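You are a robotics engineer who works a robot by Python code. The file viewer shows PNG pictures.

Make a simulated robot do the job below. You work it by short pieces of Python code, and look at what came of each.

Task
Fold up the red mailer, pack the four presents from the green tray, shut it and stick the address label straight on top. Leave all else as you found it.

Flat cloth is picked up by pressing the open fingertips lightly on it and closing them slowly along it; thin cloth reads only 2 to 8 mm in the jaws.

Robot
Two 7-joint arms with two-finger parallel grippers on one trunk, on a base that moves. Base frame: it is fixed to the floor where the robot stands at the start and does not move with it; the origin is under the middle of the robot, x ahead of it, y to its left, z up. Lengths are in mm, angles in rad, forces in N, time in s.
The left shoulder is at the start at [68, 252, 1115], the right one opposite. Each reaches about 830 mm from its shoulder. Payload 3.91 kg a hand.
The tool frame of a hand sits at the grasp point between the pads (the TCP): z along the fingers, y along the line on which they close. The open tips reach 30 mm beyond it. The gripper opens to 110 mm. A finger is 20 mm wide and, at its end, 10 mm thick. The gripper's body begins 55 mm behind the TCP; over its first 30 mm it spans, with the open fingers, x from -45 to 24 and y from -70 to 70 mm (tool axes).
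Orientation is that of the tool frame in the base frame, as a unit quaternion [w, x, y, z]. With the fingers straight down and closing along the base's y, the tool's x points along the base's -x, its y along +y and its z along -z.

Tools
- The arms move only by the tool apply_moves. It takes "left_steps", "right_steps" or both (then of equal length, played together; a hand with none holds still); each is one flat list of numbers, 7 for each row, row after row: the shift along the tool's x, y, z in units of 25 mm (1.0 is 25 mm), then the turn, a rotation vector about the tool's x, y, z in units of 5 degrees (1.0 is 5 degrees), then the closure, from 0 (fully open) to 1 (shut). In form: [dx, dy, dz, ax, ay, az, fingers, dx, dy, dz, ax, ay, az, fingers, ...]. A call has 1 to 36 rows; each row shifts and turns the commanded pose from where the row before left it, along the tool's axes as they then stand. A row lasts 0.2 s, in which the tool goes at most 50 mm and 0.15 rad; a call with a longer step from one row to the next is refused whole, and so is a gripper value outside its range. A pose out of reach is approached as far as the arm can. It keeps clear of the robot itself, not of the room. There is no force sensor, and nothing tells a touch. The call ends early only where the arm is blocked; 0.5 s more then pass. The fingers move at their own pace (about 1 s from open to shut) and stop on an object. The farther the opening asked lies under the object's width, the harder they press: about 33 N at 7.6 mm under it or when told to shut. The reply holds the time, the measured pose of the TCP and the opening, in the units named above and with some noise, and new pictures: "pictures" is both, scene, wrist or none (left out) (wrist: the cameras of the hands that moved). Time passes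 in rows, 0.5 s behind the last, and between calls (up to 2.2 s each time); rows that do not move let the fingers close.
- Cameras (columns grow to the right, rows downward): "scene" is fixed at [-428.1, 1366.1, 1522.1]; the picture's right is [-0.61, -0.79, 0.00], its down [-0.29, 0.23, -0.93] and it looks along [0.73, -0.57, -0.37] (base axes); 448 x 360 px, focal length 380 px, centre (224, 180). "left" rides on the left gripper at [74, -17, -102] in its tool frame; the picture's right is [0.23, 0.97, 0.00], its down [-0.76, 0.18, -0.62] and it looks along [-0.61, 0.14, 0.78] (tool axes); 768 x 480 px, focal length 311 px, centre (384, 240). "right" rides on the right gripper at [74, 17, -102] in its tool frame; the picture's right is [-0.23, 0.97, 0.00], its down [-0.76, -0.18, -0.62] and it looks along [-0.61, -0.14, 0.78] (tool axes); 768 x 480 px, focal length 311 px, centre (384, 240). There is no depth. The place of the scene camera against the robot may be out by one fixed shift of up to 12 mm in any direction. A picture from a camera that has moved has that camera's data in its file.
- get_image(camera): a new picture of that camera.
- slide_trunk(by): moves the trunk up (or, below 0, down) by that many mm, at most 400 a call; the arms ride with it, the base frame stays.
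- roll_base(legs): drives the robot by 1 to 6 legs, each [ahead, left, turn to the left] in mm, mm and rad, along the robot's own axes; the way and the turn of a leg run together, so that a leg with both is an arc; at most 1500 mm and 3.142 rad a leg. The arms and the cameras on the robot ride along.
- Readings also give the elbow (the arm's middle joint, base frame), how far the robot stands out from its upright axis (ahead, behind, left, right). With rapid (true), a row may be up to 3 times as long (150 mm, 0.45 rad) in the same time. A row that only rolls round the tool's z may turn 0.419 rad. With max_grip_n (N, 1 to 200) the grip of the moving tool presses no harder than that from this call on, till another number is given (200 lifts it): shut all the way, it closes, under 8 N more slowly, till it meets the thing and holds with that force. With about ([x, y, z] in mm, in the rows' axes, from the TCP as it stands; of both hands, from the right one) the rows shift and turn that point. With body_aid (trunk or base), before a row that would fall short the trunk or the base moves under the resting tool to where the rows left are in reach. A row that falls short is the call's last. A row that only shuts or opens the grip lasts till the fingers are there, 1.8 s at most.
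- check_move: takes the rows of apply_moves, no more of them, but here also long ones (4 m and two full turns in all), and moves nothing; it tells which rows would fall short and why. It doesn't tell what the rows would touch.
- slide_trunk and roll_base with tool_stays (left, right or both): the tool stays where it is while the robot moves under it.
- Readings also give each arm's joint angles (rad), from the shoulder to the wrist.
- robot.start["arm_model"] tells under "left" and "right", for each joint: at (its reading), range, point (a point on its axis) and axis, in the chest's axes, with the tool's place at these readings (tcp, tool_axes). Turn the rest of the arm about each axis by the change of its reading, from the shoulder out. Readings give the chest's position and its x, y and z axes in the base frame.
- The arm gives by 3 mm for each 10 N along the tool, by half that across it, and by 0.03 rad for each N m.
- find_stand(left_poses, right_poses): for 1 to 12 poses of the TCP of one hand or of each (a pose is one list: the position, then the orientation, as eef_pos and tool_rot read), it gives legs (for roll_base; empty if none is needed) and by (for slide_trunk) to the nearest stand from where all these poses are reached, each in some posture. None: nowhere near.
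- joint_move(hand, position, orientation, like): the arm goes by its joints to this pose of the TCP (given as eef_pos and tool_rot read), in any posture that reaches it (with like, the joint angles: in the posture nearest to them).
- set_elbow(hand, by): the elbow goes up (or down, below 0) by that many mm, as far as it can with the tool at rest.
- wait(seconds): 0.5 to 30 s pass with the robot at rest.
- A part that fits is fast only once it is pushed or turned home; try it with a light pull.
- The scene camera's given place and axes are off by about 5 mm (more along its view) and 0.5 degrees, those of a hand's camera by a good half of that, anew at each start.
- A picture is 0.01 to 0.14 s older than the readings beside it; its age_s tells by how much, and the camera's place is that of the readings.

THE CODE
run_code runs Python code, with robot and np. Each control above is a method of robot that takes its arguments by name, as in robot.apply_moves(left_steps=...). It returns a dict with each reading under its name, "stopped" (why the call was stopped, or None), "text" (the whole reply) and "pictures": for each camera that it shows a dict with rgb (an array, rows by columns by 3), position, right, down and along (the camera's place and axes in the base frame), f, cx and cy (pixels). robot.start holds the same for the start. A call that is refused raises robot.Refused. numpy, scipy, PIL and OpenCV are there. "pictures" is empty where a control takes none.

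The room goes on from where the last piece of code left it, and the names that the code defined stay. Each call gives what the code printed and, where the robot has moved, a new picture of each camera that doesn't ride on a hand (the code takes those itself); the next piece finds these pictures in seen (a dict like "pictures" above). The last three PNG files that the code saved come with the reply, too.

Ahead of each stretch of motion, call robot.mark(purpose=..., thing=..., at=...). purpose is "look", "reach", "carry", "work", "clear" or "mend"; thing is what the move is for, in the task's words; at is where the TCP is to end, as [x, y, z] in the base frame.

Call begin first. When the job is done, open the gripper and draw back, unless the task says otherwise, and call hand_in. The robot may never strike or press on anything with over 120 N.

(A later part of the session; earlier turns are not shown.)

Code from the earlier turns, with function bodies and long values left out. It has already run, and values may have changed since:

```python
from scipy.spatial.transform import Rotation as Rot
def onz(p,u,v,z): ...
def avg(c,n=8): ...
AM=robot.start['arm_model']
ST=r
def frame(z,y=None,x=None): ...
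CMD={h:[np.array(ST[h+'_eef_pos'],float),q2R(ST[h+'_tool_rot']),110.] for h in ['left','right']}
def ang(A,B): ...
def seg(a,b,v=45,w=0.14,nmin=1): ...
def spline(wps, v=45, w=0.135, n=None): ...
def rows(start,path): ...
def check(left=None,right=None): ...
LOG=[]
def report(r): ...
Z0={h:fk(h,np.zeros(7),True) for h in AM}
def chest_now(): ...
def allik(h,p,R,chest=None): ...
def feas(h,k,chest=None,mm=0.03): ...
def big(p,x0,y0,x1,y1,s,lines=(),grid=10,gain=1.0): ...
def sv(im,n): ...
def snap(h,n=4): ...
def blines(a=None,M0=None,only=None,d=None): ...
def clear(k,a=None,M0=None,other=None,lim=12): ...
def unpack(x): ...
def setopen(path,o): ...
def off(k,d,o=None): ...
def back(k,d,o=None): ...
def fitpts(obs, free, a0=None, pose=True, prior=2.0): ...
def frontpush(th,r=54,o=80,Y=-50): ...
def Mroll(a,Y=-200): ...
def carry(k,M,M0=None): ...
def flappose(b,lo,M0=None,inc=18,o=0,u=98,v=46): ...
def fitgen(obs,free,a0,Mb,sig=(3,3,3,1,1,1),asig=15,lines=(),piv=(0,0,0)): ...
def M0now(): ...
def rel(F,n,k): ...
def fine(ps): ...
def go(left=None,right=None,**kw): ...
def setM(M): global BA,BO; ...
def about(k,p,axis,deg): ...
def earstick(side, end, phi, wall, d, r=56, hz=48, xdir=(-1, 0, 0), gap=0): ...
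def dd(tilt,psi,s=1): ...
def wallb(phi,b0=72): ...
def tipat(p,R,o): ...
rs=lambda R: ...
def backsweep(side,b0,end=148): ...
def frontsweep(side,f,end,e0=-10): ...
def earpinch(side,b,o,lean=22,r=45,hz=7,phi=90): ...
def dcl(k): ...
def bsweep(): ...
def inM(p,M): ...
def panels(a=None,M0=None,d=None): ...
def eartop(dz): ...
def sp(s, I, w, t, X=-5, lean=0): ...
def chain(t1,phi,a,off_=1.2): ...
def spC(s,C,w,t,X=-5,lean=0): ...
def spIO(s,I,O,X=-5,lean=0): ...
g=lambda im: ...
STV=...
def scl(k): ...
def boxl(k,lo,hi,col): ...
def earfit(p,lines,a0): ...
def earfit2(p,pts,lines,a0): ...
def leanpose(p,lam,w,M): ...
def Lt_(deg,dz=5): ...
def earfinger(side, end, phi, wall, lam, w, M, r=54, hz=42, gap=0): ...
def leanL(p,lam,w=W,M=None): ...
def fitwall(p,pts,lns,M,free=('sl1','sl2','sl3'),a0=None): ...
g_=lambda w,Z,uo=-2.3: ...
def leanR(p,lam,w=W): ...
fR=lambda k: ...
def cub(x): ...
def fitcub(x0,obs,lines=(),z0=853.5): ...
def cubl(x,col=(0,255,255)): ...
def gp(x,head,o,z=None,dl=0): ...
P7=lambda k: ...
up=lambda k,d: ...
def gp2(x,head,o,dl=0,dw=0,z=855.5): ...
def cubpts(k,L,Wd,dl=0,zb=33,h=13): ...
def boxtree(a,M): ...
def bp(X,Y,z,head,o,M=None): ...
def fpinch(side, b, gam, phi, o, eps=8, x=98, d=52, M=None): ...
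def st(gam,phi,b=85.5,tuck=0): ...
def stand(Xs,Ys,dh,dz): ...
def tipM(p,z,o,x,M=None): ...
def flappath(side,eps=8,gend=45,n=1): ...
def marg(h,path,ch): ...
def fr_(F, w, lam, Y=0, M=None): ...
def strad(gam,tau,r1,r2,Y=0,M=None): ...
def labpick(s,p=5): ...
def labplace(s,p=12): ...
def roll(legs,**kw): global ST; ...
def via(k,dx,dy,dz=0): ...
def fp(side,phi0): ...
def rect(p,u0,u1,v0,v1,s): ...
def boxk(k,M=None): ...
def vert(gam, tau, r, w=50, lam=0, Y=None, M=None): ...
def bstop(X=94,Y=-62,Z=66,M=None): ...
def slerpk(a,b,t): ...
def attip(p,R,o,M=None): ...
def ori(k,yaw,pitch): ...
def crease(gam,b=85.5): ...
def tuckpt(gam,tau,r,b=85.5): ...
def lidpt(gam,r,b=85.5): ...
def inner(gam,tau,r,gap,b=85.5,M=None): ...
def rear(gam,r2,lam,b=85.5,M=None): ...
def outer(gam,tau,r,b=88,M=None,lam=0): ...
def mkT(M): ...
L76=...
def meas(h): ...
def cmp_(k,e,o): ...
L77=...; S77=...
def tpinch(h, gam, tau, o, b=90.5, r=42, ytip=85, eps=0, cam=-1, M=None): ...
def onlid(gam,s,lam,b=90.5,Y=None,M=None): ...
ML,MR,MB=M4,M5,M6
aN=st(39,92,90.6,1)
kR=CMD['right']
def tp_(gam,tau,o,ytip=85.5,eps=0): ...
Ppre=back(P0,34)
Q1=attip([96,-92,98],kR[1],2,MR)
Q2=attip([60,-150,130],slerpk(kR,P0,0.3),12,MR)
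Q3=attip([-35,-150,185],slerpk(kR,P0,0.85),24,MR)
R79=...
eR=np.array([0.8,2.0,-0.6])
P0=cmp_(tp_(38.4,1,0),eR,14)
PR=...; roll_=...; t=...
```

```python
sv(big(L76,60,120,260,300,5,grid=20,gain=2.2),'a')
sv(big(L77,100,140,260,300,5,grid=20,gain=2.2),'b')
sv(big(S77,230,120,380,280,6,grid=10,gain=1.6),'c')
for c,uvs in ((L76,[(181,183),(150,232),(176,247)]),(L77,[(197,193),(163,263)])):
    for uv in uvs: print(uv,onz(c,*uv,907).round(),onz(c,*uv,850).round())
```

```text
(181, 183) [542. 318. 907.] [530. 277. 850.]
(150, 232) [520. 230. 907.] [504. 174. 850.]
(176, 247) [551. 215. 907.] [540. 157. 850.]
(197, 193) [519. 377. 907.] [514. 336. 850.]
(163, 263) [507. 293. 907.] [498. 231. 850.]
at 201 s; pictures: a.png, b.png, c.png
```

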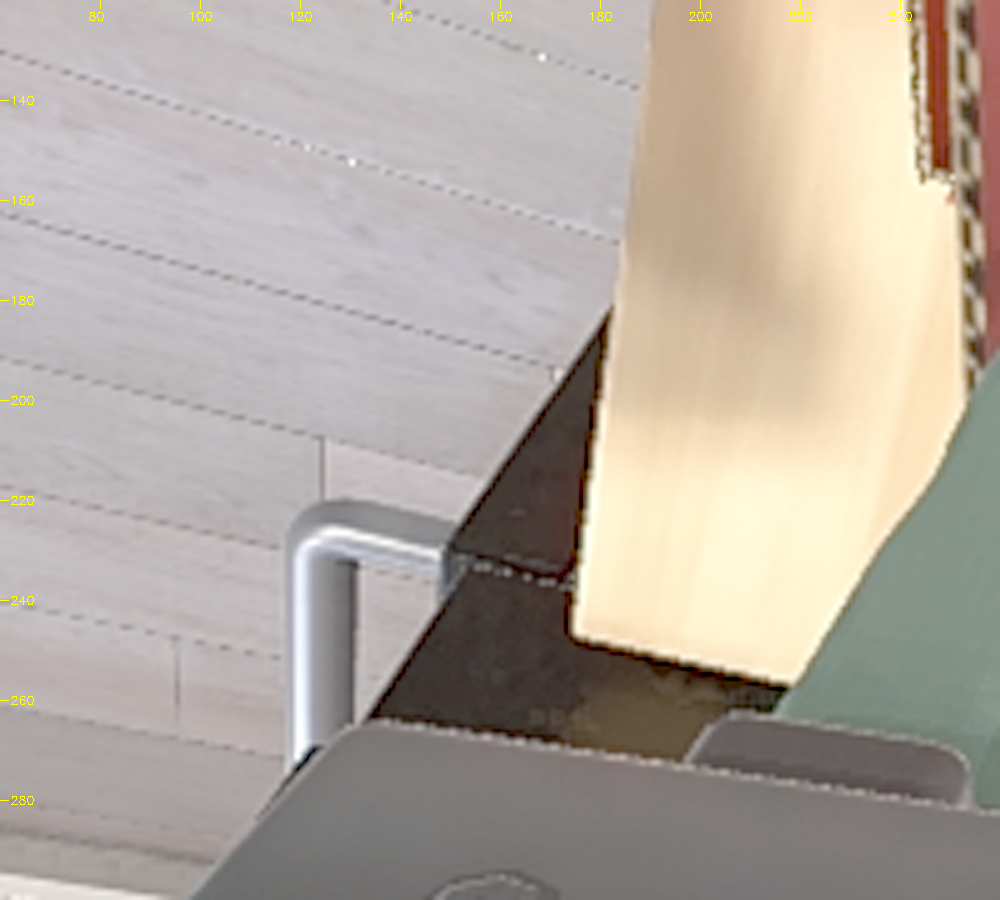

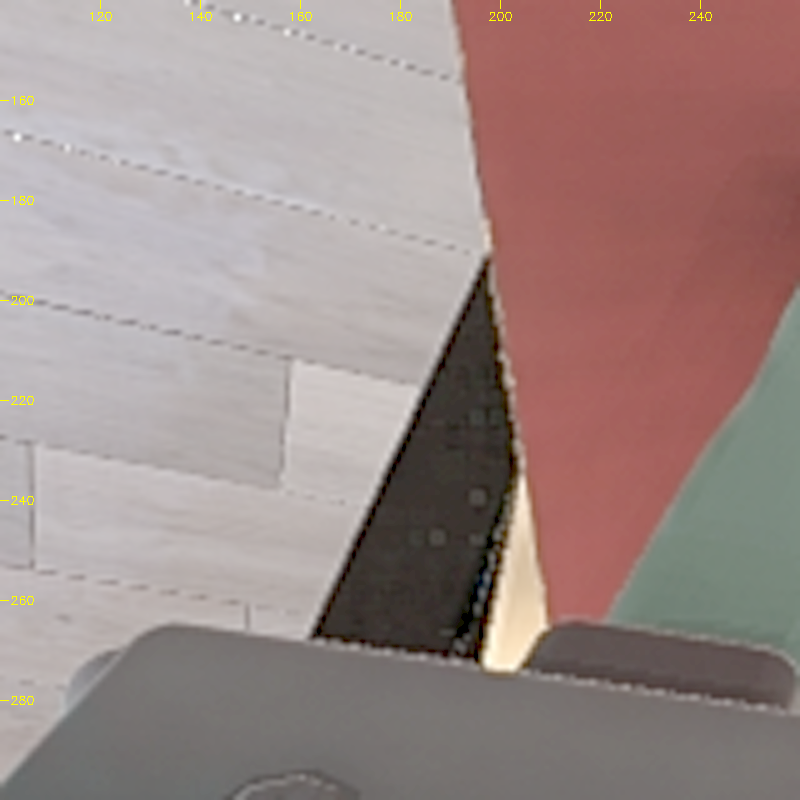

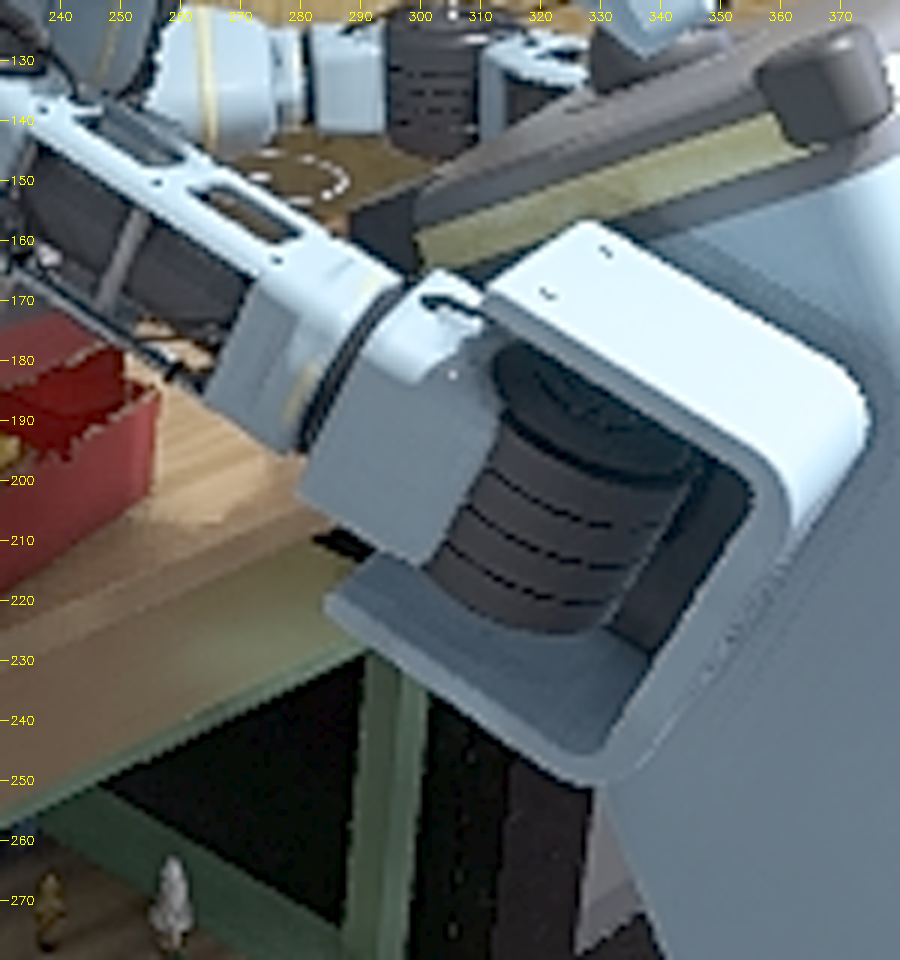

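```python
print(ST['trunk travel left (down, up)'],ST['chest position'],np.round(ST['chest axes'],3))
C,c0=chest_now()
def table_(k,chest,h='right'):
    o,d=allik(h,k[0],k[1],chest);o=o[(o[:,7]>0)&(o[:,1]<1.57)&(o[:,5]<0)&(o[:,4]>1)&(o[:,8]>30)]
    return [(int(x[8]),round(x[4],2),round(x[5],2),x[9:].round().tolist()) for x in o[::2]]
for dz in (0,60,100):
    print('dz',dz)
    for k in (roll_[0],roll_[4],roll_[-1]): print(table_(k,(C,c0+[0,0,dz])))
print(np.array(AM['right']['range']))
```

```text
[-379.0, 135.0] [157.8, 396.1, 1123.3] [[ 0.839  0.255 -0.48 ]
 [-0.291  0.957  0.   ]
 [ 0.459  0.14   0.877]]
dz 0
[(32, np.float64(2.02), np.float64(-1.23), [458.0, 55.0, 876.0]), (40, np.float64(2.12), np.float64(-1.12), [464.0, 28.0, 896.0]), (48, np.float64(2.23), np.float64(-1.02), [470.0, 4.0, 919.0]), (56, np.float64(2.35), np.float64(-0.93), [477.0, -16.0, 946.0]), (64, np.float64(2.5), np.float64(-0.86), [483.0, -33.0, 975.0]), (72, np.float64(2.67), np.float64(-0.79), [489.0, -45.0, 1007.0]), (80, np.float64(2.85), np.float64(-0.75), [495.0, -52.0, 1040.0])]
[(32, np.float64(2.02), np.float64(-1.23), [452.0, 56.0, 870.0]), (40, np.float64(2.12), np.float64(-1.13), [459.0, 29.0, 890.0]), (48, np.float64(2.23), np.float64(-1.03), [466.0, 5.0, 913.0]), (56, np.float64(2.35), np.float64(-0.94), [473.0, -15.0, 939.0]), (64, np.float64(2.5), np.float64(-0.87), [480.0, -31.0, 968.0]), (72, np.float64(2.66), np.float64(-0.8), [487.0, -43.0, 999.0]), (80, np.float64(2.85), np.float64(-0.76), [494.0, -50.0, 1032.0])]
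[(32, np.float64(2.02), np.float64(-1.27), [447.0, 64.0, 863.0]), (40, np.float64(2.13), np.float64(-1.17), [455.0, 40.0, 881.0]), (48, np.float64(2.24), np.float64(-1.08), [464.0, 18.0, 902.0]), (56, np.float64(2.37), np.float64(-0.99), [473.0, -1.0, 926.0]), (64, np.float64(2.51), np.float64(-0.92), [482.0, -16.0, 953.0]), (72, np.float64(2.67), np.float64(-0.86), [491.0, -27.0, 982.0]), (80, np.float64(2.85), np.float64(-0.82), [500.0, -33.0, 1012.0])]
dz 60
[(32, np.float64(2.01), np.float64(-1.25), [430.0, 55.0, 914.0]), (40, np.float64(2.11), np.float64(-1.15), [438.0, 29.0, 933.0]), (48, np.float64(2.22), np.float64(-1.05), [448.0, 5.0, 955.0]), (56, np.float64(2.34), np.float64(-0.96), [457.0, -14.0, 980.0]), (64, np.float64(2.49), np.float64(-0.89), [467.0, -30.0, 1008.0]), (72, np.float64(2.65), np.float64(-0.82), [478.0, -41.0, 1038.0]), (80, np.float64(2.83), np.float64(-0.78), [487.0, -48.0, 1069.0])]
[(32, np.float64(2.01), np.float64(-1.26), [425.0, 56.0, 910.0]), (40, np.float64(2.11), np.float64(-1.16), [434.0, 30.0, 928.0]), (48, np.float64(2.22), np.float64(-1.06), [444.0, 8.0, 950.0]), (56, np.float64(2.34), np.float64(-0.98), [454.0, -12.0, 975.0]), (64, np.float64(2.49), np.float64(-0.9), [465.0, -27.0, 1002.0]), (72, np.float64(2.65), np.float64(-0.84), [476.0, -38.0, 1031.0]), (80, np.float64(2.83), np.float64(-0.79), [487.0, -45.0, 1062.0])]
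[(32, np.float64(2.02), np.float64(-1.3), [425.0, 67.0, 906.0]), (40, np.float64(2.12), np.float64(-1.2), [435.0, 43.0, 923.0]), (48, np.float64(2.24), np.float64(-1.11), [446.0, 23.0, 942.0]), (56, np.float64(2.37), np.float64(-1.03), [458.0, 5.0, 965.0]), (64, np.float64(2.51), np.float64(-0.96), [470.0, -9.0, 989.0]), (72, np.float64(2.66), np.float64(-0.9), [482.0, -19.0, 1015.0]), (80, np.float64(2.83), np.float64(-0.86), [494.0, -24.0, 1043.0])]
dz 100
[(32, np.float64(2.0), np.float64(-1.27), [413.0, 56.0, 943.0]), (40, np.float64(2.1), np.float64(-1.17), [423.0, 30.0, 961.0]), (48, np.float64(2.22), np.float64(-1.08), [434.0, 8.0, 982.0]), (56, np.float64(2.34), np.float64(-0.99), [446.0, -11.0, 1006.0]), (64, np.float64(2.48), np.float64(-0.91), [458.0, -26.0, 1032.0]), (72, np.float64(2.64), np.float64(-0.85), [470.0, -36.0, 1060.0]), (80, np.float64(2.82), np.float64(-0.81), [483.0, -43.0, 1090.0])]
[(32, np.float64(2.0), np.float64(-1.28), [409.0, 58.0, 940.0]), (40, np.float64(2.11), np.float64(-1.18), [420.0, 33.0, 957.0]), (48, np.float64(2.22), np.float64(-1.09), [431.0, 11.0, 978.0]), (56, np.float64(2.34), np.float64(-1.0), [444.0, -7.0, 1001.0]), (64, np.float64(2.48), np.float64(-0.93), [456.0, -22.0, 1027.0]), (72, np.float64(2.64), np.float64(-0.87), [469.0, -32.0, 1054.0]), (80, np.float64(2.82), np.float64(-0.82), [482.0, -39.0, 1083.0])]
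[(32, np.float64(2.01), np.float64(-1.32), [414.0, 70.0, 938.0]), (40, np.float64(2.12), np.float64(-1.23), [425.0, 48.0, 953.0]), (48, np.float64(2.24), np.float64(-1.14), [437.0, 28.0, 972.0]), (56, np.float64(2.37), np.float64(-1.06), [449.0, 12.0, 992.0]), (64, np.float64(2.51), np.float64(-1.0), [463.0, -1.0, 1015.0]), (72, np.float64(2.66), np.float64(-0.94), [476.0, -11.0, 1039.0]), (80, np.float64(2.83), np.float64(-0.9), [490.0, -16.0, 1065.0])]
[[-1.15192  2.96706]
 [-0.40143  2.56563]
 [-2.56563  2.56563]
 [ 0.03491  2.51327]
 [-2.86234  2.86234]
 [-2.00713  2.00713]
 [-3.00197  3.00197]]
at 201 s; pictures: none, as the robot has not moved
```

```python
print({k:v for k,v in robot.start.items() if k not in ('pictures','arm_model','text')})
print(robot.start['text'][:1800])
def q4(R): return [float(x) for x in np.roll(Rot.from_matrix(R).as_quat(),1)]
def pz(k): return [float(x) for x in k[0]]+q4(k[1])
for dz in (150,250,350):
    k=up(CMD['left'],dz);print(dz,robot.find_stand(left_poses=[pz(k)])['text'])
```

```text
{'stopped': None, 'clock': 0.0, 'left_eef_pos': [349.2, 470.1, 1115.3], 'left_tool_rot': [-0.001, 0.0, 1.0, 0.0], 'left_opening': 109.8, 'left_joint angles': [0.778, 1.887, 0.106, 1.969, 2.014, -1.796, 0.422], 'left_elbow': [66.2, 565.0, 1226.0], 'right_eef_pos': [427.1, -352.1, 1157.4], 'right_tool_rot': [-0.001, 0.0, 1.0, 0.0], 'right_opening': 110.0, 'right_joint angles': [0.145, 2.211, 0.702, 1.819, 2.213, -1.648, 0.609], 'right_elbow': [167.4, -505.4, 1308.9], 'trunk travel left (down, up)': [-379.0, 135.0], 'robot x, y, heading': [1.2, 2.5, 0.005], 'stands out': [480.0, 298.0, 642.0, 588.0], 'chest position': [51.5, -0.2, 1124.1], 'chest axes': [[0.8775, 0.0, -0.4796], [0.0, 1.0, 0.0], [0.4796, 0.0, 0.8775]]}
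clock: 0.0
left_eef_pos: [349.2, 470.1, 1115.3]
left_tool_rot: [-0.001, 0.0, 1.0, 0.0]
left_opening: 109.8
left_joint angles: [0.778, 1.887, 0.106, 1.969, 2.014, -1.796, 0.422]
left_elbow: [66.2, 565.0, 1226.0]
right_eef_pos: [427.1, -352.1, 1157.4]
right_tool_rot: [-0.001, 0.0, 1.0, 0.0]
right_opening: 110.0
right_joint angles: [0.145, 2.211, 0.702, 1.819, 2.213, -1.648, 0.609]
right_elbow: [167.4, -505.4, 1308.9]
trunk travel left (down, up): [-379.0, 135.0]
robot x, y, heading: [1.2, 2.5, 0.005]
stands out: [480.0, 298.0, 642.0, 588.0]
chest position: [51.5, -0.2, 1124.1]
chest axes: [[0.8775, 0.0, -0.4796], [0.0, 1.0, 0.0], [0.4796, 0.0, 0.8775]]
150 legs: [[75.0, -75.0, 0.0], [0.0, 0.0, -0.262]]
by: 0.0
250 legs: [[75.0, -75.0, 0.0], [0.0, 0.0, -0.262]]
by: 100.0
350 legs: [[75.0, -75.0, 0.0], [0.0, 0.0, -0.524]]
by: 100.0
at 201 s; pictures: scene
```

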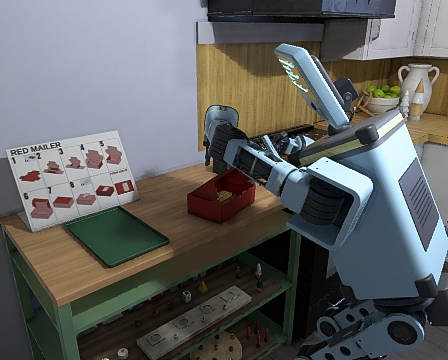

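```python
P0_,T0_,pts_,ax_=Z0['left'];Sw=C@pts_[1]+c0;print(Sw)
k0=CMD['left'];fw=np.array([np.cos(.295),np.sin(.295),0])
Rk=frame(fw*0.8+[0,0,-0.6],x=MB[:3,:3]@[0,1,0]);off=Rk@T0_.T@(P0_-pts_[5])
for dd in (560,590,610,625,640):
    w=Sw+[0,0,125]+dd*(fw*np.cos(.6)+np.array([0,0,np.sin(.6)]))
    k=[w+off,Rk,62];print(dd,allik('left',k[0],k[1])[1]);t=robot.check_move(left_steps=rows(k0,seg(k0,k,v=120,w=.3)))['text'];print('  ',t[-260:])
```

```text
[ 101.3548  642.3136 1113.696 ]
560 638.944510508487
   every row is in reach
590 668.567526707701
   left hand would fall short: row 5 (row 5: the arm is stretched; short by 49.0 mm and 0.07 rad; the last pose is in reach with the trunk moved by 50.0 mm; with body_aid the robot looks for a place from which the rows are in reach)
610 688.334295499546
   left hand would fall short: row 5 (row 5: the arm is stretched; short by 95.0 mm and 0.14 rad; the last pose is in reach with the trunk moved by 100.0 mm; with body_aid the robot looks for a place from which the rows are in reach)
625 703.168002419044
   hort: row 4, 5 (row 4: the arm is stretched; short by 18.0 mm and 0.017 rad; no clear posture reaches the last pose from here; it does with the base 200.0 mm ahead and 0.0 to the left; with body_aid the robot looks for a place from which the rows are in reach)
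640 718.0085973581
   short: row 4, 5 (row 4: the arm is stretched; short by 50.0 mm and 0.07 rad; no clear posture reaches the last pose from here; it does with the base 200.0 mm ahead and 0.0 to the left; with body_aid the robot looks for a place from which the rows are in reach)
at 201 s; pictures: scene
```

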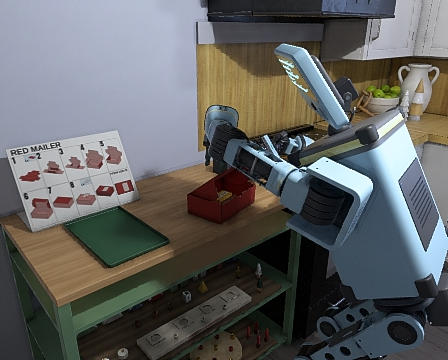

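```python
ch=(C,c0+[0,0,90])
print('L now',feas('left',CMD['left'],ch))
for k in mkT(ML)[3:]: print('L',feas('left',k,ch))
print('BS',feas('right',bstop(90,-60,66),ch))
for s in (1,-1):
    for c_ in ((C,c0),ch):
        print('pick',s,feas('right',labpick(s),c_));print('place',s,feas('right',labplace(s),c_))
```

```text
L now d=591 psi 12..156 best m=0.36 psi=92 q=[ 2.1  -0.04 -1.59  1.   -1.68  1.48  2.61] elb=[ 431.  696. 1212.]
L d=528 psi 64..164 best m=0.48 psi=100 q=[ 2.25  0.07 -1.67  1.4   1.76 -1.52 -0.27] elb=[ 418.  733. 1259.]
L d=483 psi 60..168 best m=0.52 psi=100 q=[ 2.23  0.12 -1.68  1.63  1.47 -1.46 -0.06] elb=[ 415.  747. 1253.]
L d=462 psi 56..168 best m=0.52 psi=100 q=[ 2.19  0.12 -1.71  1.73  1.27 -1.44  0.06] elb=[ 416.  750. 1240.]
L d=494 psi 48..164 best m=0.51 psi=96 q=[ 2.12  0.11 -1.67  1.58  1.35 -1.45 -0.09] elb=[ 419.  746. 1217.]
L d=481 psi 44..164 best m=0.52 psi=92 q=[ 2.05  0.12 -1.64  1.64  1.19 -1.49 -0.03] elb=[ 418.  750. 1194.]
L d=465 psi 44..164 best m=0.52 psi=96 q=[ 2.08  0.12 -1.72  1.71  1.13 -1.44  0.07] elb=[ 418.  750. 1200.]
L d=510 psi 48..160 best m=0.50 psi=92 q=[ 2.03  0.1  -1.65  1.5   1.42 -1.47 -0.17] elb=[ 420.  742. 1189.]
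L d=552 psi 48..152 best m=0.44 psi=88 q=[ 1.97  0.04 -1.59  1.26  1.6  -1.56 -0.36] elb=[ 424.  723. 1170.]
BS d=607 psi -140..140 best m=0.77 psi=80 q=[ 1.78  0.37 -1.39  0.86  2.1  -1.21  0.26] elb=[ 571.  161. 1117.]
pick 1 d=450 psi -28..136 best m=0.68 psi=20 q=[ 0.85  0.28 -0.17  1.78 -0.43 -0.76  2.26] elb=[404. 116. 822.]
place 1 d=363 psi -16..160 best m=0.38 psi=16 q=[ 0.85 -0.   -0.89  2.13  2.41  1.4  -0.84] elb=[366. 222. 807.]
pick 1 d=492 psi -32..136 best m=0.56 psi=12 q=[ 0.75  0.16 -0.09  1.59 -0.65 -0.49  2.38] elb=[369. 144. 893.]
place 1 d=401 psi -24..144 best m=0.52 psi=24 q=[ 0.83  0.15 -1.02  1.98  2.34  1.3  -0.52] elb=[372. 173. 894.]
pick -1 d=450 psi -28..136 best m=0.73 psi=28 q=[ 0.87  0.38 -0.27  1.78 -0.45 -0.81 -0.74] elb=[416.  89. 834.]
place -1 d=363 psi -16..160 best m=0.38 psi=16 q=[ 0.85 -0.   -0.89  2.13  2.41  1.4   2.3 ] elb=[366. 222. 807.]
pick -1 d=492 psi -32..136 best m=0.93 psi=48 q=[ 0.91  0.56 -0.61  1.59 -0.71 -0.8  -0.17] elb=[427.  44. 947.]
place -1 d=401 psi -24..144 best m=0.53 psi=24 q=[ 0.83  0.15 -1.02  1.98 -0.8  -1.3  -0.52] elb=[372. 173. 894.]
at 201 s; pictures: none, as the robot has not moved
```

```python
robot.mark(purpose='work',thing='red mailer tuck flap',at=[float(x) for x in CMD['right'][0]])
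r=robot.slide_trunk(by=110,tool_stays='both');ST={**ST,**r};LOG.append(r['text']);report(r)
print(ST['chest axes'],ST['trunk travel left (down, up)'])
R81=snap('right',3);L81=snap('left',3)
a=st(38.4,92,90.6,1)
sv(big(R81,0,0,768,480,1.2,lines=blines(a,MR,only=['lid','tuck','f','dr']),grid=50,gain=1.5),'a')
sv(big(L81,0,0,768,480,1.2,lines=blines(a,ML,only=['lid','tuck','b','sr1']),grid=50,gain=1.5),'b')
```

```text
left [ 705.3  516.7 1022.3] err [-2.9 -2.2 -2. ] rot err [-0.1 -0.3  0.2] open 61.7 q [ 2.31 -0.07 -1.7   0.95  1.71 -1.5  -0.57] elbow [424.2, 684.2, 1194.9]
right [ 600.6  393.7 1053.1] err [ 0.7  1.2 -2.6] rot err [ 0.2 -0.1 -0. ] open 1.9 q [ 1.27  0.91 -0.72  1.92  2.5  -0.86  1.04] elbow [482.3, -32.1, 976.0]
t 201.9 chest [155.7, 396.1, 1127.1] stopped None
>> left hand out of reach, approached as far as the arm can: row 1
[[0.8409, 0.2554, -0.477], [-0.2906, 0.9568, 0.0], [0.4564, 0.1386, 0.8789]] [-383.0, 131.0]
at 202 s; pictures: scene, a.png, b.png
```

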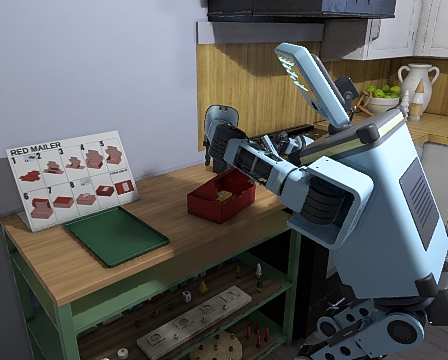

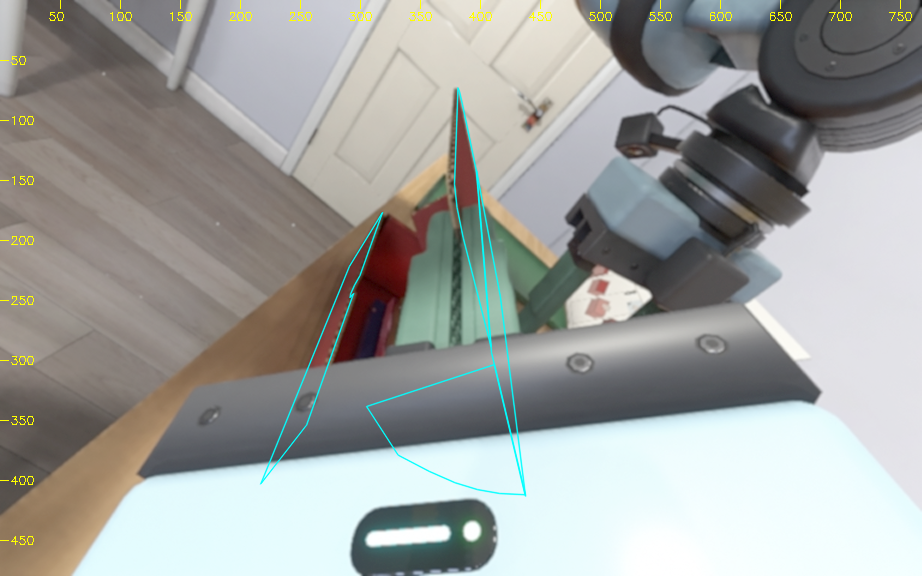

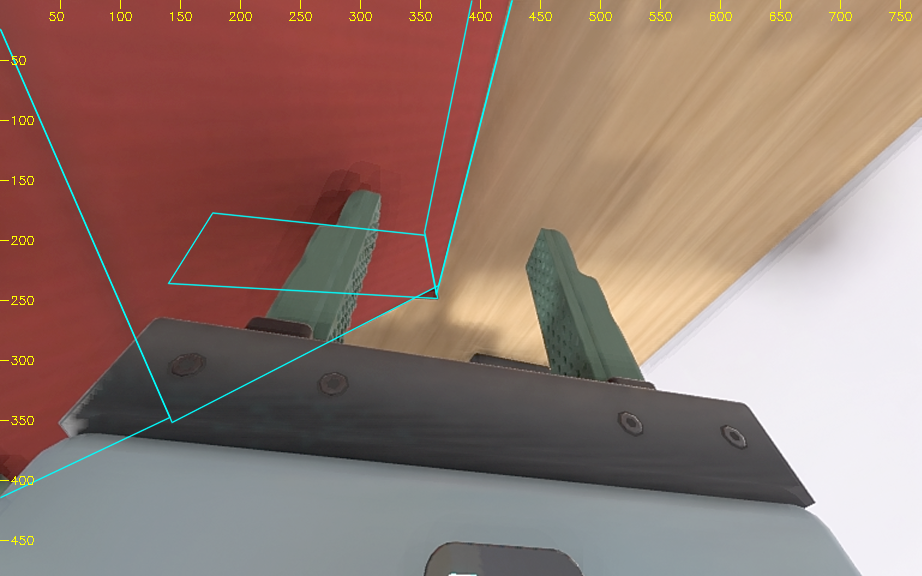

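```python
print(r['text'])
k0=CMD['left']
for name,path in (('down110',seg(k0,up(k0,-110),v=10)),('left30+down',seg(k0,via(k0,0,30),v=15)+seg(via(k0,0,30),via(k0,0,30,-110),v=10)),('back10',seg(k0,via(k0,10,0),v=3)),('back30',seg(k0,via(k0,30,0),v=5))):
    print(name);check(path)
```

```text
clock: 201.9
left_eef_pos: [705.3, 516.7, 1022.3]
left_tool_rot: [0.053, 0.595, 0.799, 0.071]
left_opening: 61.7
left_joint angles: [2.314, -0.07, -1.705, 0.946, 1.709, -1.497, -0.569]
left_elbow: [424.2, 684.2, 1194.9]
left hand out of reach, approached as far as the arm can: row 1
right_eef_pos: [600.6, 393.7, 1053.1]
right_tool_rot: [-0.323, 0.125, 0.694, 0.631]
right_opening: 1.9
right_joint angles: [1.271, 0.908, -0.724, 1.915, 2.498, -0.86, 1.037]
right_elbow: [482.3, -32.1, 976.0]
trunk travel left (down, up): [-383.0, 131.0]
robot x, y, heading: [107.5, 380.3, 0.3]
stands out: [658.0, 298.0, 311.0, 583.0]
chest position: [155.7, 396.1, 1127.1]
chest axes: [[0.8409, 0.2554, -0.477], [-0.2906, 0.9568, 0.0], [0.4564, 0.1386, 0.8789]]
down110
every row is in reach
left30+down
every row is in reach
back10
every row is in reach
back30
every row is in reach
at 202 s; pictures: scene
```

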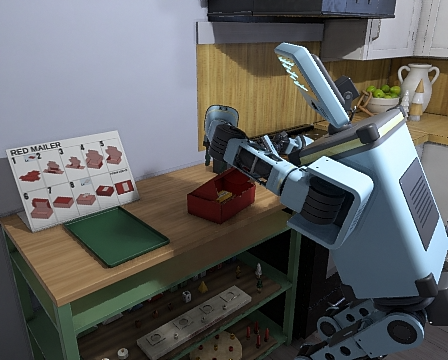

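```python
import re
for t in LOG[-12:]:
    m=re.search(r'chest position: (.*)\nchest axes: \[(\[.*?\])',t);print(m.group(1),m.group(2))
C,c0=chest_now();Sw=C@pts_[1]+c0
def probe(el,dd):
    dirn=fw*np.cos(el)+np.array([0,0,np.sin(el)])
    Rk=frame(fw*np.cos(el-0.8)+[0,0,np.sin(el-0.8)],x=MB[:3,:3]@[0,1,0]);off=Rk@T0_.T@(P0_-pts_[5])
    k=[Sw+dd*dirn+off+MB[:3,:3]@[0,0,0],Rk,62]
    t=robot.check_move(left_steps=rows(k0,seg(k0,k,v=150,w=.4)))['text']
    m=re.search(r'trunk moved by (-?[\d.]+)',t)
    return 'ok' if 'every row' in t else ('post' if 'another posture' in t else (m.group(1) if m else 'x'))
for el in (0.0,0.35,0.7,1.0):
    print(el,[(dd,probe(el,dd)) for dd in range(630,760,10)])
```

```text
[157.7, 396.6, 1123.8] [0.8401, 0.2552, -0.4786]
[157.7, 396.7, 1123.8] [0.8402, 0.2552, -0.4785]
[157.7, 396.6, 1123.6] [0.84, 0.2552, -0.4788]
[157.1, 394.9, 1122.1] [0.8387, 0.2547, -0.4814]
[157.2, 395.1, 1122.2] [0.8386, 0.2548, -0.4814]
[157.4, 395.3, 1122.6] [0.8388, 0.2548, -0.4812]
[156.2, 396.7, 1124.5] [0.8399, 0.2552, -0.4789]
[155.6, 395.8, 1123.6] [0.8396, 0.255, -0.4796]
[158.2, 396.1, 1124.1] [0.8398, 0.2551, -0.4792]
[158.5, 396.1, 1124.0] [0.8397, 0.2551, -0.4795]
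[157.8, 396.1, 1123.3] [0.8393, 0.255, -0.4802]
[155.7, 396.1, 1127.1] [0.8409, 0.2554, -0.477]
0.0 [(630, 'ok'), (640, 'ok'), (650, '-50.0'), (660, 'x'), (670, 'x'), (680, 'x'), (690, 'x'), (700, 'x'), (710, 'x'), (720, 'x'), (730, 'x'), (740, 'x'), (750, 'x')]
0.35 [(630, 'ok'), (640, 'ok'), (650, 'ok'), (660, 'x'), (670, 'x'), (680, 'x'), (690, 'x'), (700, 'x'), (710, 'x'), (720, 'x'), (730, 'x'), (740, 'x'), (750, 'x')]
0.7 [(630, 'ok'), (640, 'ok'), (650, 'ok'), (660, '50.0'), (670, '50.0'), (680, '100.0'), (690, 'x'), (700, 'x'), (710, 'x'), (720, 'x'), (730, 'x'), (740, 'x'), (750, 'x')]
1.0 [(630, 'ok'), (640, 'ok'), (650, 'post'), (660, '100.0'), (670, '50.0'), (680, '50.0'), (690, '100.0'), (700, '100.0'), (710, '100.0'), (720, 'x'), (730, 'x'), (740, 'x'), (750, 'x')]
at 202 s; pictures: scene
```

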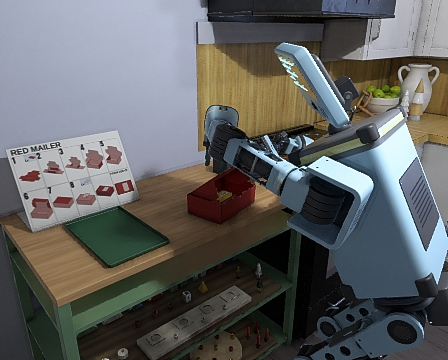

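```python
ch=(C,c0+[0,0,80]-23*fw)
for Y,lam in ((-28,10),(0,14),(15,14),(15,18)):
    k=onlid(46,75,lam,Y=Y);print(Y,lam,clear(k,st(46,92,90.5),ML,other=roll_[2],lim=30),feas('left',k,ch))
for k in mkT(ML)[3:]: print('L',feas('left',k,ch))
print('BS',feas('right',bstop(90,-60,66),ch))
for k in (roll_[0],roll_[-1]): print(table_(k,ch)[2:6])
```

```text
-28 10 lid/fing 0, lid/BODY 27, tuck/BODY 24, other 42 d=616 psi 20..152 best m=0.27 psi=92 q=[ 2.1  -0.13 -1.59  0.77 -1.67  1.47  2.47] elb=[ 410.  660. 1206.]
0 14 lid/fing 0, lid/BODY 22, tuck/BODY 18, other 54 d=589 psi 8..152 best m=0.41 psi=92 q=[ 2.1   0.01 -1.59  1.01 -1.74  1.44  2.57] elb=[ 403.  708. 1207.]
15 14 lid/fing 0, lid/BODY 22, tuck/BODY 18, other 66 d=583 psi 4..152 best m=0.46 psi=92 q=[ 2.1   0.06 -1.6   1.06  1.4  -1.44 -0.57] elb=[ 400.  723. 1207.]
15 18 lid/fing 0, lid/BODY 19, tuck/fing 28, tuck/BODY 12, other 63 d=569 psi 4..152 best m=0.50 psi=92 q=[ 2.1   0.09 -1.6   1.16  1.33 -1.41 -0.49] elb=[ 396.  734. 1207.]
L d=550 psi 60..160 best m=0.44 psi=100 q=[ 2.24  0.04 -1.67  1.28  1.77 -1.54 -0.36] elb=[ 397.  716. 1253.]
L d=504 psi 56..164 best m=0.51 psi=96 q=[ 2.18  0.1  -1.62  1.53  1.44 -1.5  -0.15] elb=[ 394.  737. 1234.]
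L d=482 psi 52..168 best m=0.52 psi=96 q=[ 2.14  0.12 -1.65  1.64  1.24 -1.47 -0.03] elb=[ 393.  742. 1220.]
L d=515 psi 44..160 best m=0.49 psi=92 q=[ 2.08  0.09 -1.61  1.47  1.31 -1.48 -0.18] elb=[ 397.  734. 1200.]
L d=501 psi 40..160 best m=0.51 psi=92 q=[ 2.05  0.11 -1.63  1.55  1.21 -1.47 -0.11] elb=[ 395.  738. 1191.]
L d=484 psi 32..164 best m=0.52 psi=92 q=[ 2.03  0.12 -1.65  1.62  1.1  -1.47 -0.03] elb=[ 394.  742. 1182.]
L d=530 psi 44..156 best m=0.48 psi=88 q=[ 1.99  0.07 -1.58  1.39  1.38 -1.52 -0.26] elb=[ 397.  728. 1173.]
L d=573 psi 48..152 best m=0.40 psi=88 q=[ 1.98 -0.   -1.58  1.13  1.61 -1.58 -0.45] elb=[ 403.  703. 1168.]
BS d=630 psi -144..144 best m=0.55 psi=48 q=[ 1.68  0.18 -0.83  0.58  1.6  -1.45  0.19] elb=[ 535.  210. 1091.]
[(48, np.float64(2.24), np.float64(-1.09), [432.0, 12.0, 978.0]), (56, np.float64(2.37), np.float64(-1.01), [442.0, -6.0, 1001.0]), (64, np.float64(2.51), np.float64(-0.94), [453.0, -20.0, 1027.0]), (72, np.float64(2.67), np.float64(-0.88), [463.0, -31.0, 1055.0])]
[(48, np.float64(2.26), np.float64(-1.16), [434.0, 33.0, 967.0]), (56, np.float64(2.39), np.float64(-1.08), [445.0, 17.0, 987.0]), (64, np.float64(2.53), np.float64(-1.02), [456.0, 4.0, 1010.0]), (72, np.float64(2.69), np.float64(-0.97), [468.0, -4.0, 1033.0])]
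at 202 s; pictures: none, as the robot has not moved
```

```python
eL=np.array([-2.0,-1.5,-2.0])
KS=onlid(46,75,14,Y=12)
robot.mark(purpose='work',thing='red mailer lid',at=[float(x) for x in KS[0]])
r=go(seg(CMD['left'],cmp_(KS,eL,62),v=22))
r=robot.slide_trunk(by=76,tool_stays='both');ST={**ST,**r};LOG.append(r['text']);report(r)
print(ST['chest axes'],ST['trunk travel left (down, up)'])
R81=snap('right',3);L81=snap('left',3)
a=st(38.4,92,90.6,1)
sv(big(R81,0,0,768,480,1.2,lines=blines(a,MR,only=['lid','tuck','f','dr']),grid=50,gain=1.5),'a')
sv(big(L81,0,0,768,480,1.2,lines=blines(a,ML,only=['lid','tuck','b','sr1']),grid=50,gain=1.5),'b')
```

```text
left [ 697.   555.6 1022.4] err [-2.6 -2.7 -2.1] rot err [ 0.1 -0.3  0.3] open 61.7 q [ 2.33  0.08 -1.72  1.16  1.64 -1.44 -0.5 ] elbow [410.9, 734.5, 1203.8]
right [ 601.   394.1 1053.7] err [ 1.1  1.6 -2. ] rot err [ 0.2 -0.1 -0. ] open 1.9 q [ 1.26  0.91 -0.73  1.91  2.5  -0.86  1.03] elbow [483.7, -28.6, 974.7]
t 202.7 chest [155.8, 395.8, 1129.3] stopped None
>> left joints allow a turn about the tool's z of: [2.443, -3.491]
left [ 696.7  555.3 1020.6] err [-2.9 -3.  -3.9] rot err [ 0.1 -0.2  0.3] open 61.7 q [ 2.3   0.08 -1.74  1.15  1.64 -1.42 -0.5 ] elbow [408.7, 730.8, 1206.4]
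right [ 600.7  394.  1053.2] err [ 0.8  1.5 -2.5] rot err [0.3 0.  0. ] open 1.9 q [ 1.23  0.9  -0.73  1.89  2.5  -0.87  1.  ] elbow [476.4, -28.2, 982.9]
t 203.6 chest [153.0, 395.4, 1139.6] stopped None
>> left hand out of reach, approached as far as the arm can: row 1
[[0.8502, 0.2583, -0.4587], [-0.2907, 0.9568, 0.0], [0.4389, 0.1334, 0.8886]] [-395.0, 120.0]
at 204 s; pictures: scene, a.png, b.png
```

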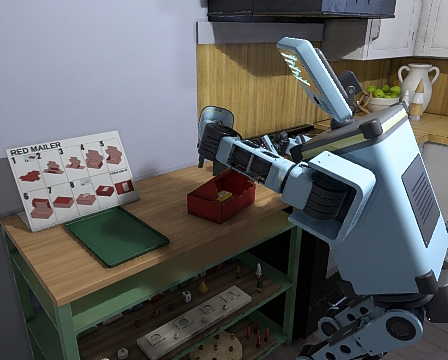

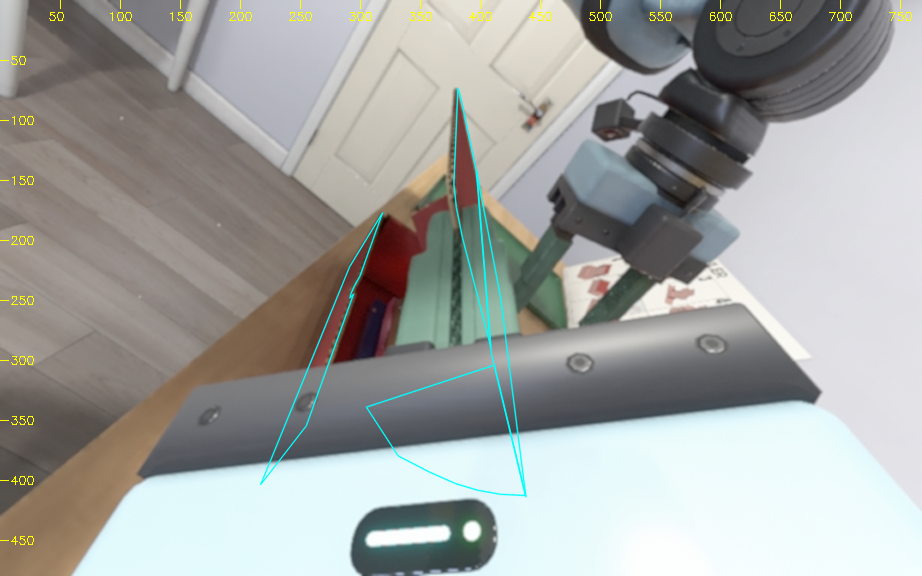

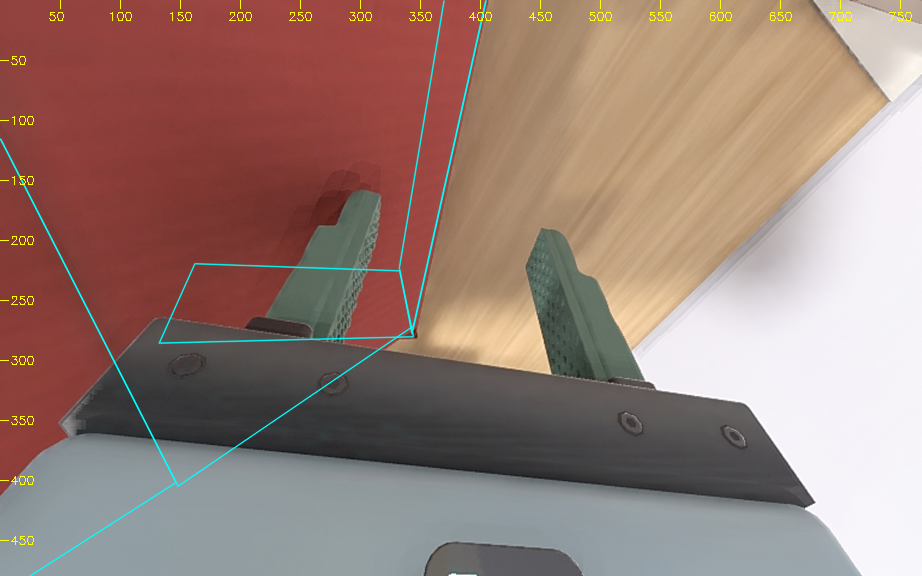

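```python
pL0=np.array(ST['left_eef_pos']);RL0=meas('left')[1]
r=robot.slide_trunk(by=62,tool_stays='right');ST={**ST,**r};LOG.append(r['text']);report(r)
print(ST['chest axes'],ST['trunk travel left (down, up)'],np.array(ST['left_eef_pos'])-pL0,np.degrees(ang(RL0,meas('left')[1])))
R82=snap('right',3);L82=snap('left',3)
sv(big(R82,0,0,768,480,1.2,lines=blines(a,MR,only=['lid','tuck','f','dr']),grid=50,gain=1.5),'a')
sv(big(L82,0,0,768,480,1.2,lines=blines(a,ML,only=['lid','tuck','b','sr1']),grid=50,gain=1.5),'b')
```

```text
left [ 696.7  556.3 1083.8] err [-2.9 -2.  59.3] rot err [-0.1 -0.2  0.4] open 61.7 q [ 1.83 -0.   -1.16  1.03  1.07 -1.73 -0.66] elbow [404.3, 704.8, 1182.3]
right [ 601.9  395.4 1052.3] err [ 2.   2.9 -3.4] rot err [0.3 0.2 0.2] open 1.9 q [ 1.03  0.82 -0.78  1.73  2.52 -0.94  0.81] elbow [453.5, -16.8, 1024.0]
t 205.2 chest [132.7, 388.9, 1205.9] stopped None
[[0.9015, 0.2739, -0.3352], [-0.2907, 0.9568, 0.0], [0.3207, 0.0974, 0.9421]] [-457.0, 58.0] [ 0.   1.  63.2] 0.18542184076148227
at 205 s; pictures: scene, a.png, b.png
```

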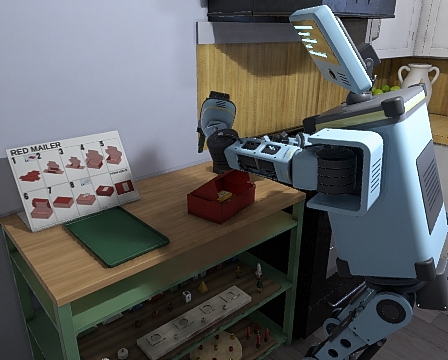

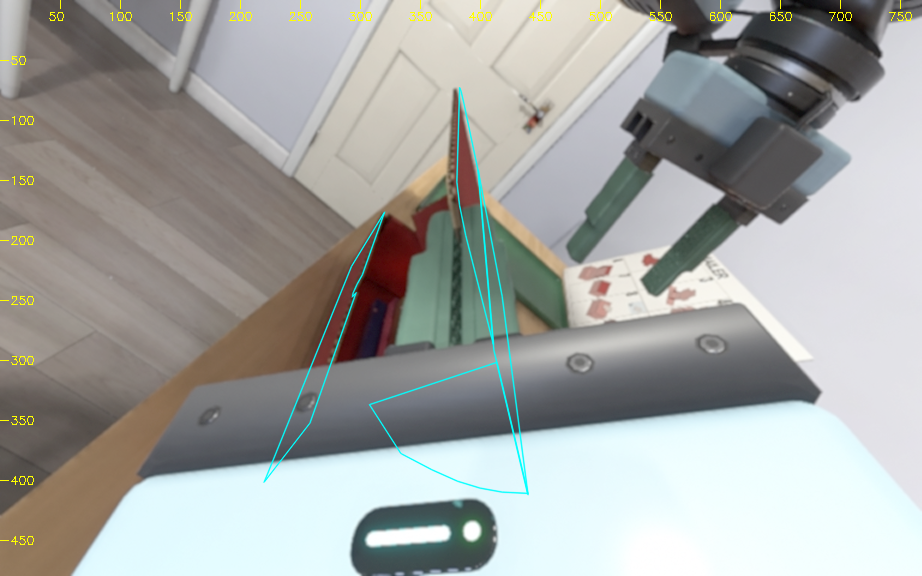

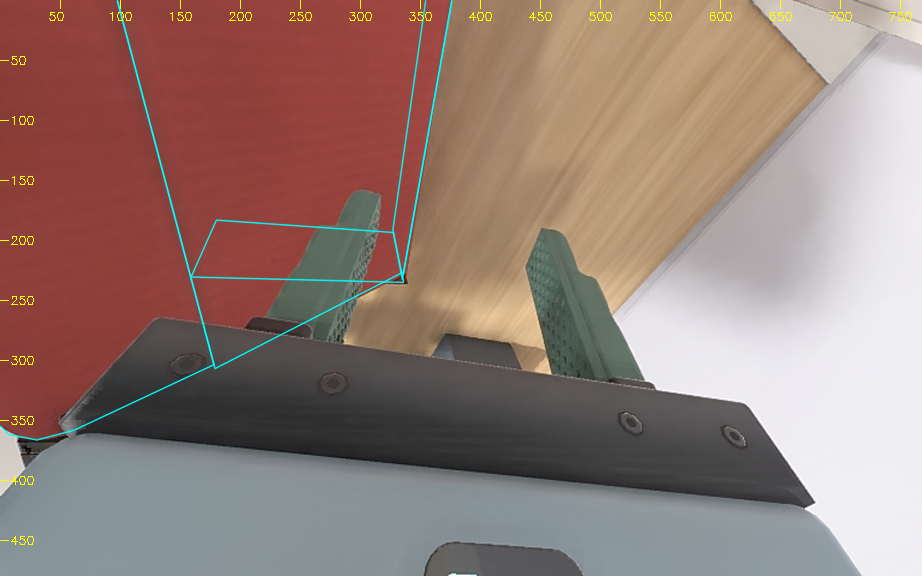

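```python
CMD['left']=up(CMD['left'],62)
PL=seg(CMD['left'],cmp_(KS,eL,62),v=22)
PR=seg(roll_[0],roll_[1],v=8)+spline(roll_[1:],v=14,w=0.13)
print(len(PL),len(PR))
t=check(PL,PR)
if 'every row' in t:
    robot.mark(purpose='work',thing='red mailer tuck flap',at=[float(x) for x in roll_[-1][0]])
    r=go(PL,PR)
    R83=snap('right',4);L83=snap('left',3);S83=avg('scene',4)
    a=st(45.3,92,90.6,101)
    sv(big(R83,0,0,768,480,1.5,lines=blines(a,MR,only=['lid','tuck','f','dr']),grid=50,gain=1.5),'a')
    sv(big(L83,0,0,768,480,1.2,lines=blines(a,ML,only=['lid','tuck','b','sr1']),grid=50,gain=1.5),'b')
    sv(big(S83,150,110,300,240,6,grid=10,gain=1.4),'c')
```

```text
3 15
every row is in reach
left [ 698.3  556.7 1020.2] err [-1.3 -1.6 -4.3] rot err [-0.1 -0.2  0.4] open 61.3 q [ 1.73  0.01 -1.2   1.04  1.01 -1.64 -0.64] elbow [400.3, 705.5, 1148.9]
right [623.3 400.5 992.4] err [-0.3  0.7 -3.8] rot err [-0.1 -0.   0.4] open 1.9 q [ 0.86  0.56 -0.49  1.52  2.22 -1.2  -0.77] elbow [429.0, 43.1, 963.6]
t 208.7 chest [132.8, 388.7, 1205.9] stopped None
>> left joints allow a turn about the tool's z of: [2.443, -4.014]
>> right joints allow a turn about the tool's z of: [4.189, -2.269]
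at 209 s; pictures: scene, a.png, b.png, c.png
```

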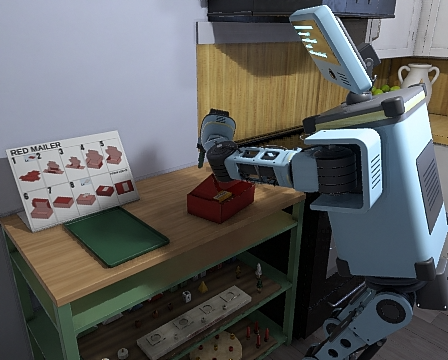

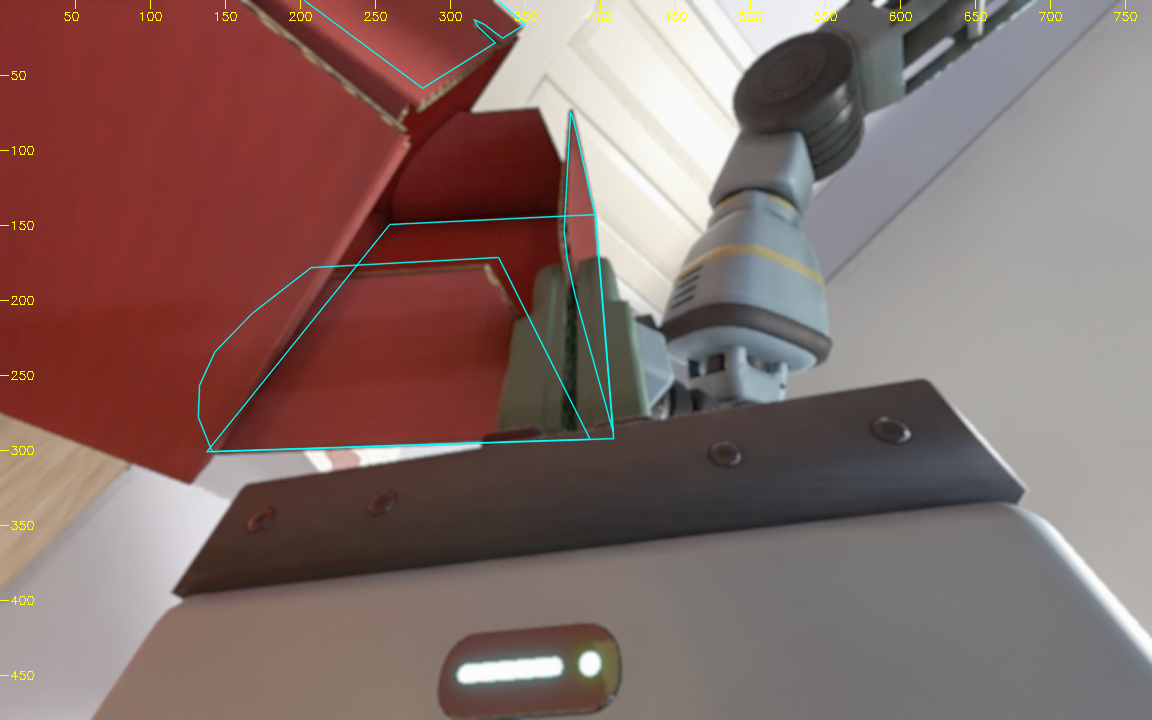

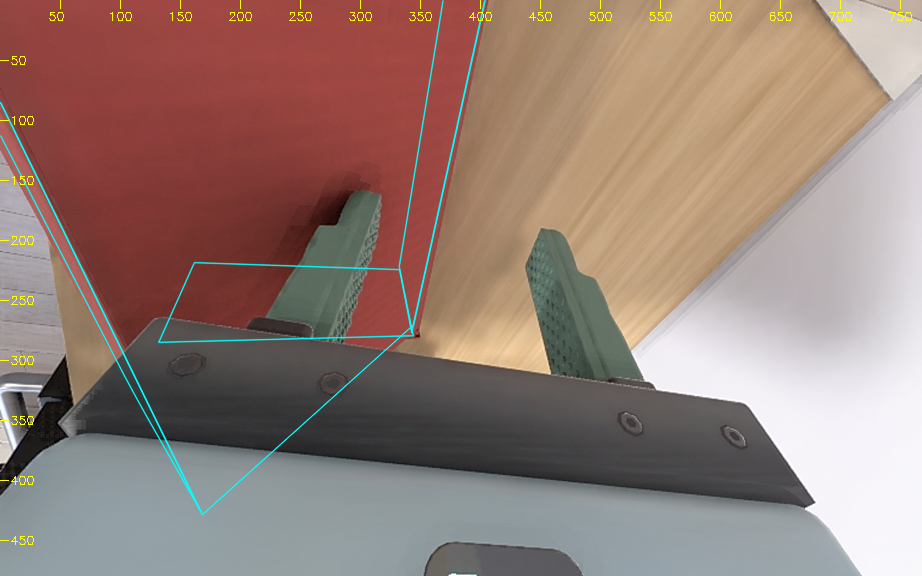

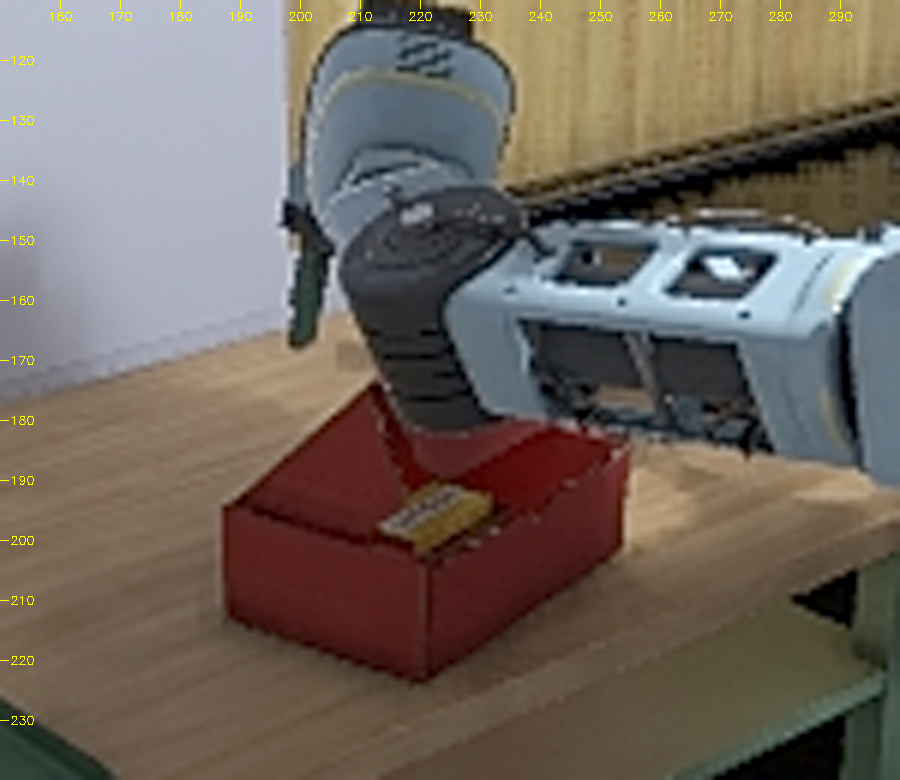

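```python
U=[cmp_(tp_(46,t_,0),eR,o_) for t_,o_ in ((101,0),(93,0),(85,6),(76,17),(67,30),(58,44))]
Uo=up(back(U[-1],36,44),2)
PR=U[1:]+[U[-1]]+seg(U[-1],Uo,v=20)
print([clear(cmp_(k,-eR,k[2]),st(46,92,90.6,t_),MR,lim=8) for k,t_ in zip(U,(101,93,83,69,55,42))])
t=check(right=PR)
if 'every row' in t:
    robot.mark(purpose='clear',thing='red mailer tuck flap',at=[float(x) for x in Uo[0]])
    r=go(right=PR)
    R84=snap('right',4);L84=snap('left',3);S84=avg('scene',4)
    a=st(44.5,92,90.6,42)
    sv(big(R84,0,0,768,480,1.5,lines=blines(a,MR,only=['lid','tuck','f','dr','sr1']),grid=50,gain=1.5),'a')
    sv(big(L84,0,0,768,480,1.2,lines=blines(a,ML,only=['lid','tuck','b','sr1']),grid=50,gain=1.5),'b')
```

```text
['tuck/fing -0, dr/fing 3', 'tuck/fing -0', 'tuck/fing 1', 'tuck/fing 1', 'tuck/fing 2', 'tuck/fing 4']
every row is in reach
left [ 698.2  556.9 1020. ] err [-1.4 -1.4 -4.5] rot err [-0.1 -0.2  0.4] open 61.7 q [ 1.72  0.01 -1.2   1.04  1.02 -1.64 -0.65] elbow [400.3, 705.5, 1148.9]
right [ 615.7  363.  1026.8] err [ 1.7  3.8 -3.1] rot err [-0.  -0.3 -0.3] open 44.5 q [ 0.86  0.75 -0.54  1.65  2.38 -1.13 -0.02] elbow [428.7, -8.8, 992.1]
t 211.5 chest [132.7, 389.0, 1206.4] stopped None
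>> right joints allow a turn about the tool's z of: [3.316, -3.142]
at 211 s; pictures: scene, a.png, b.png
```

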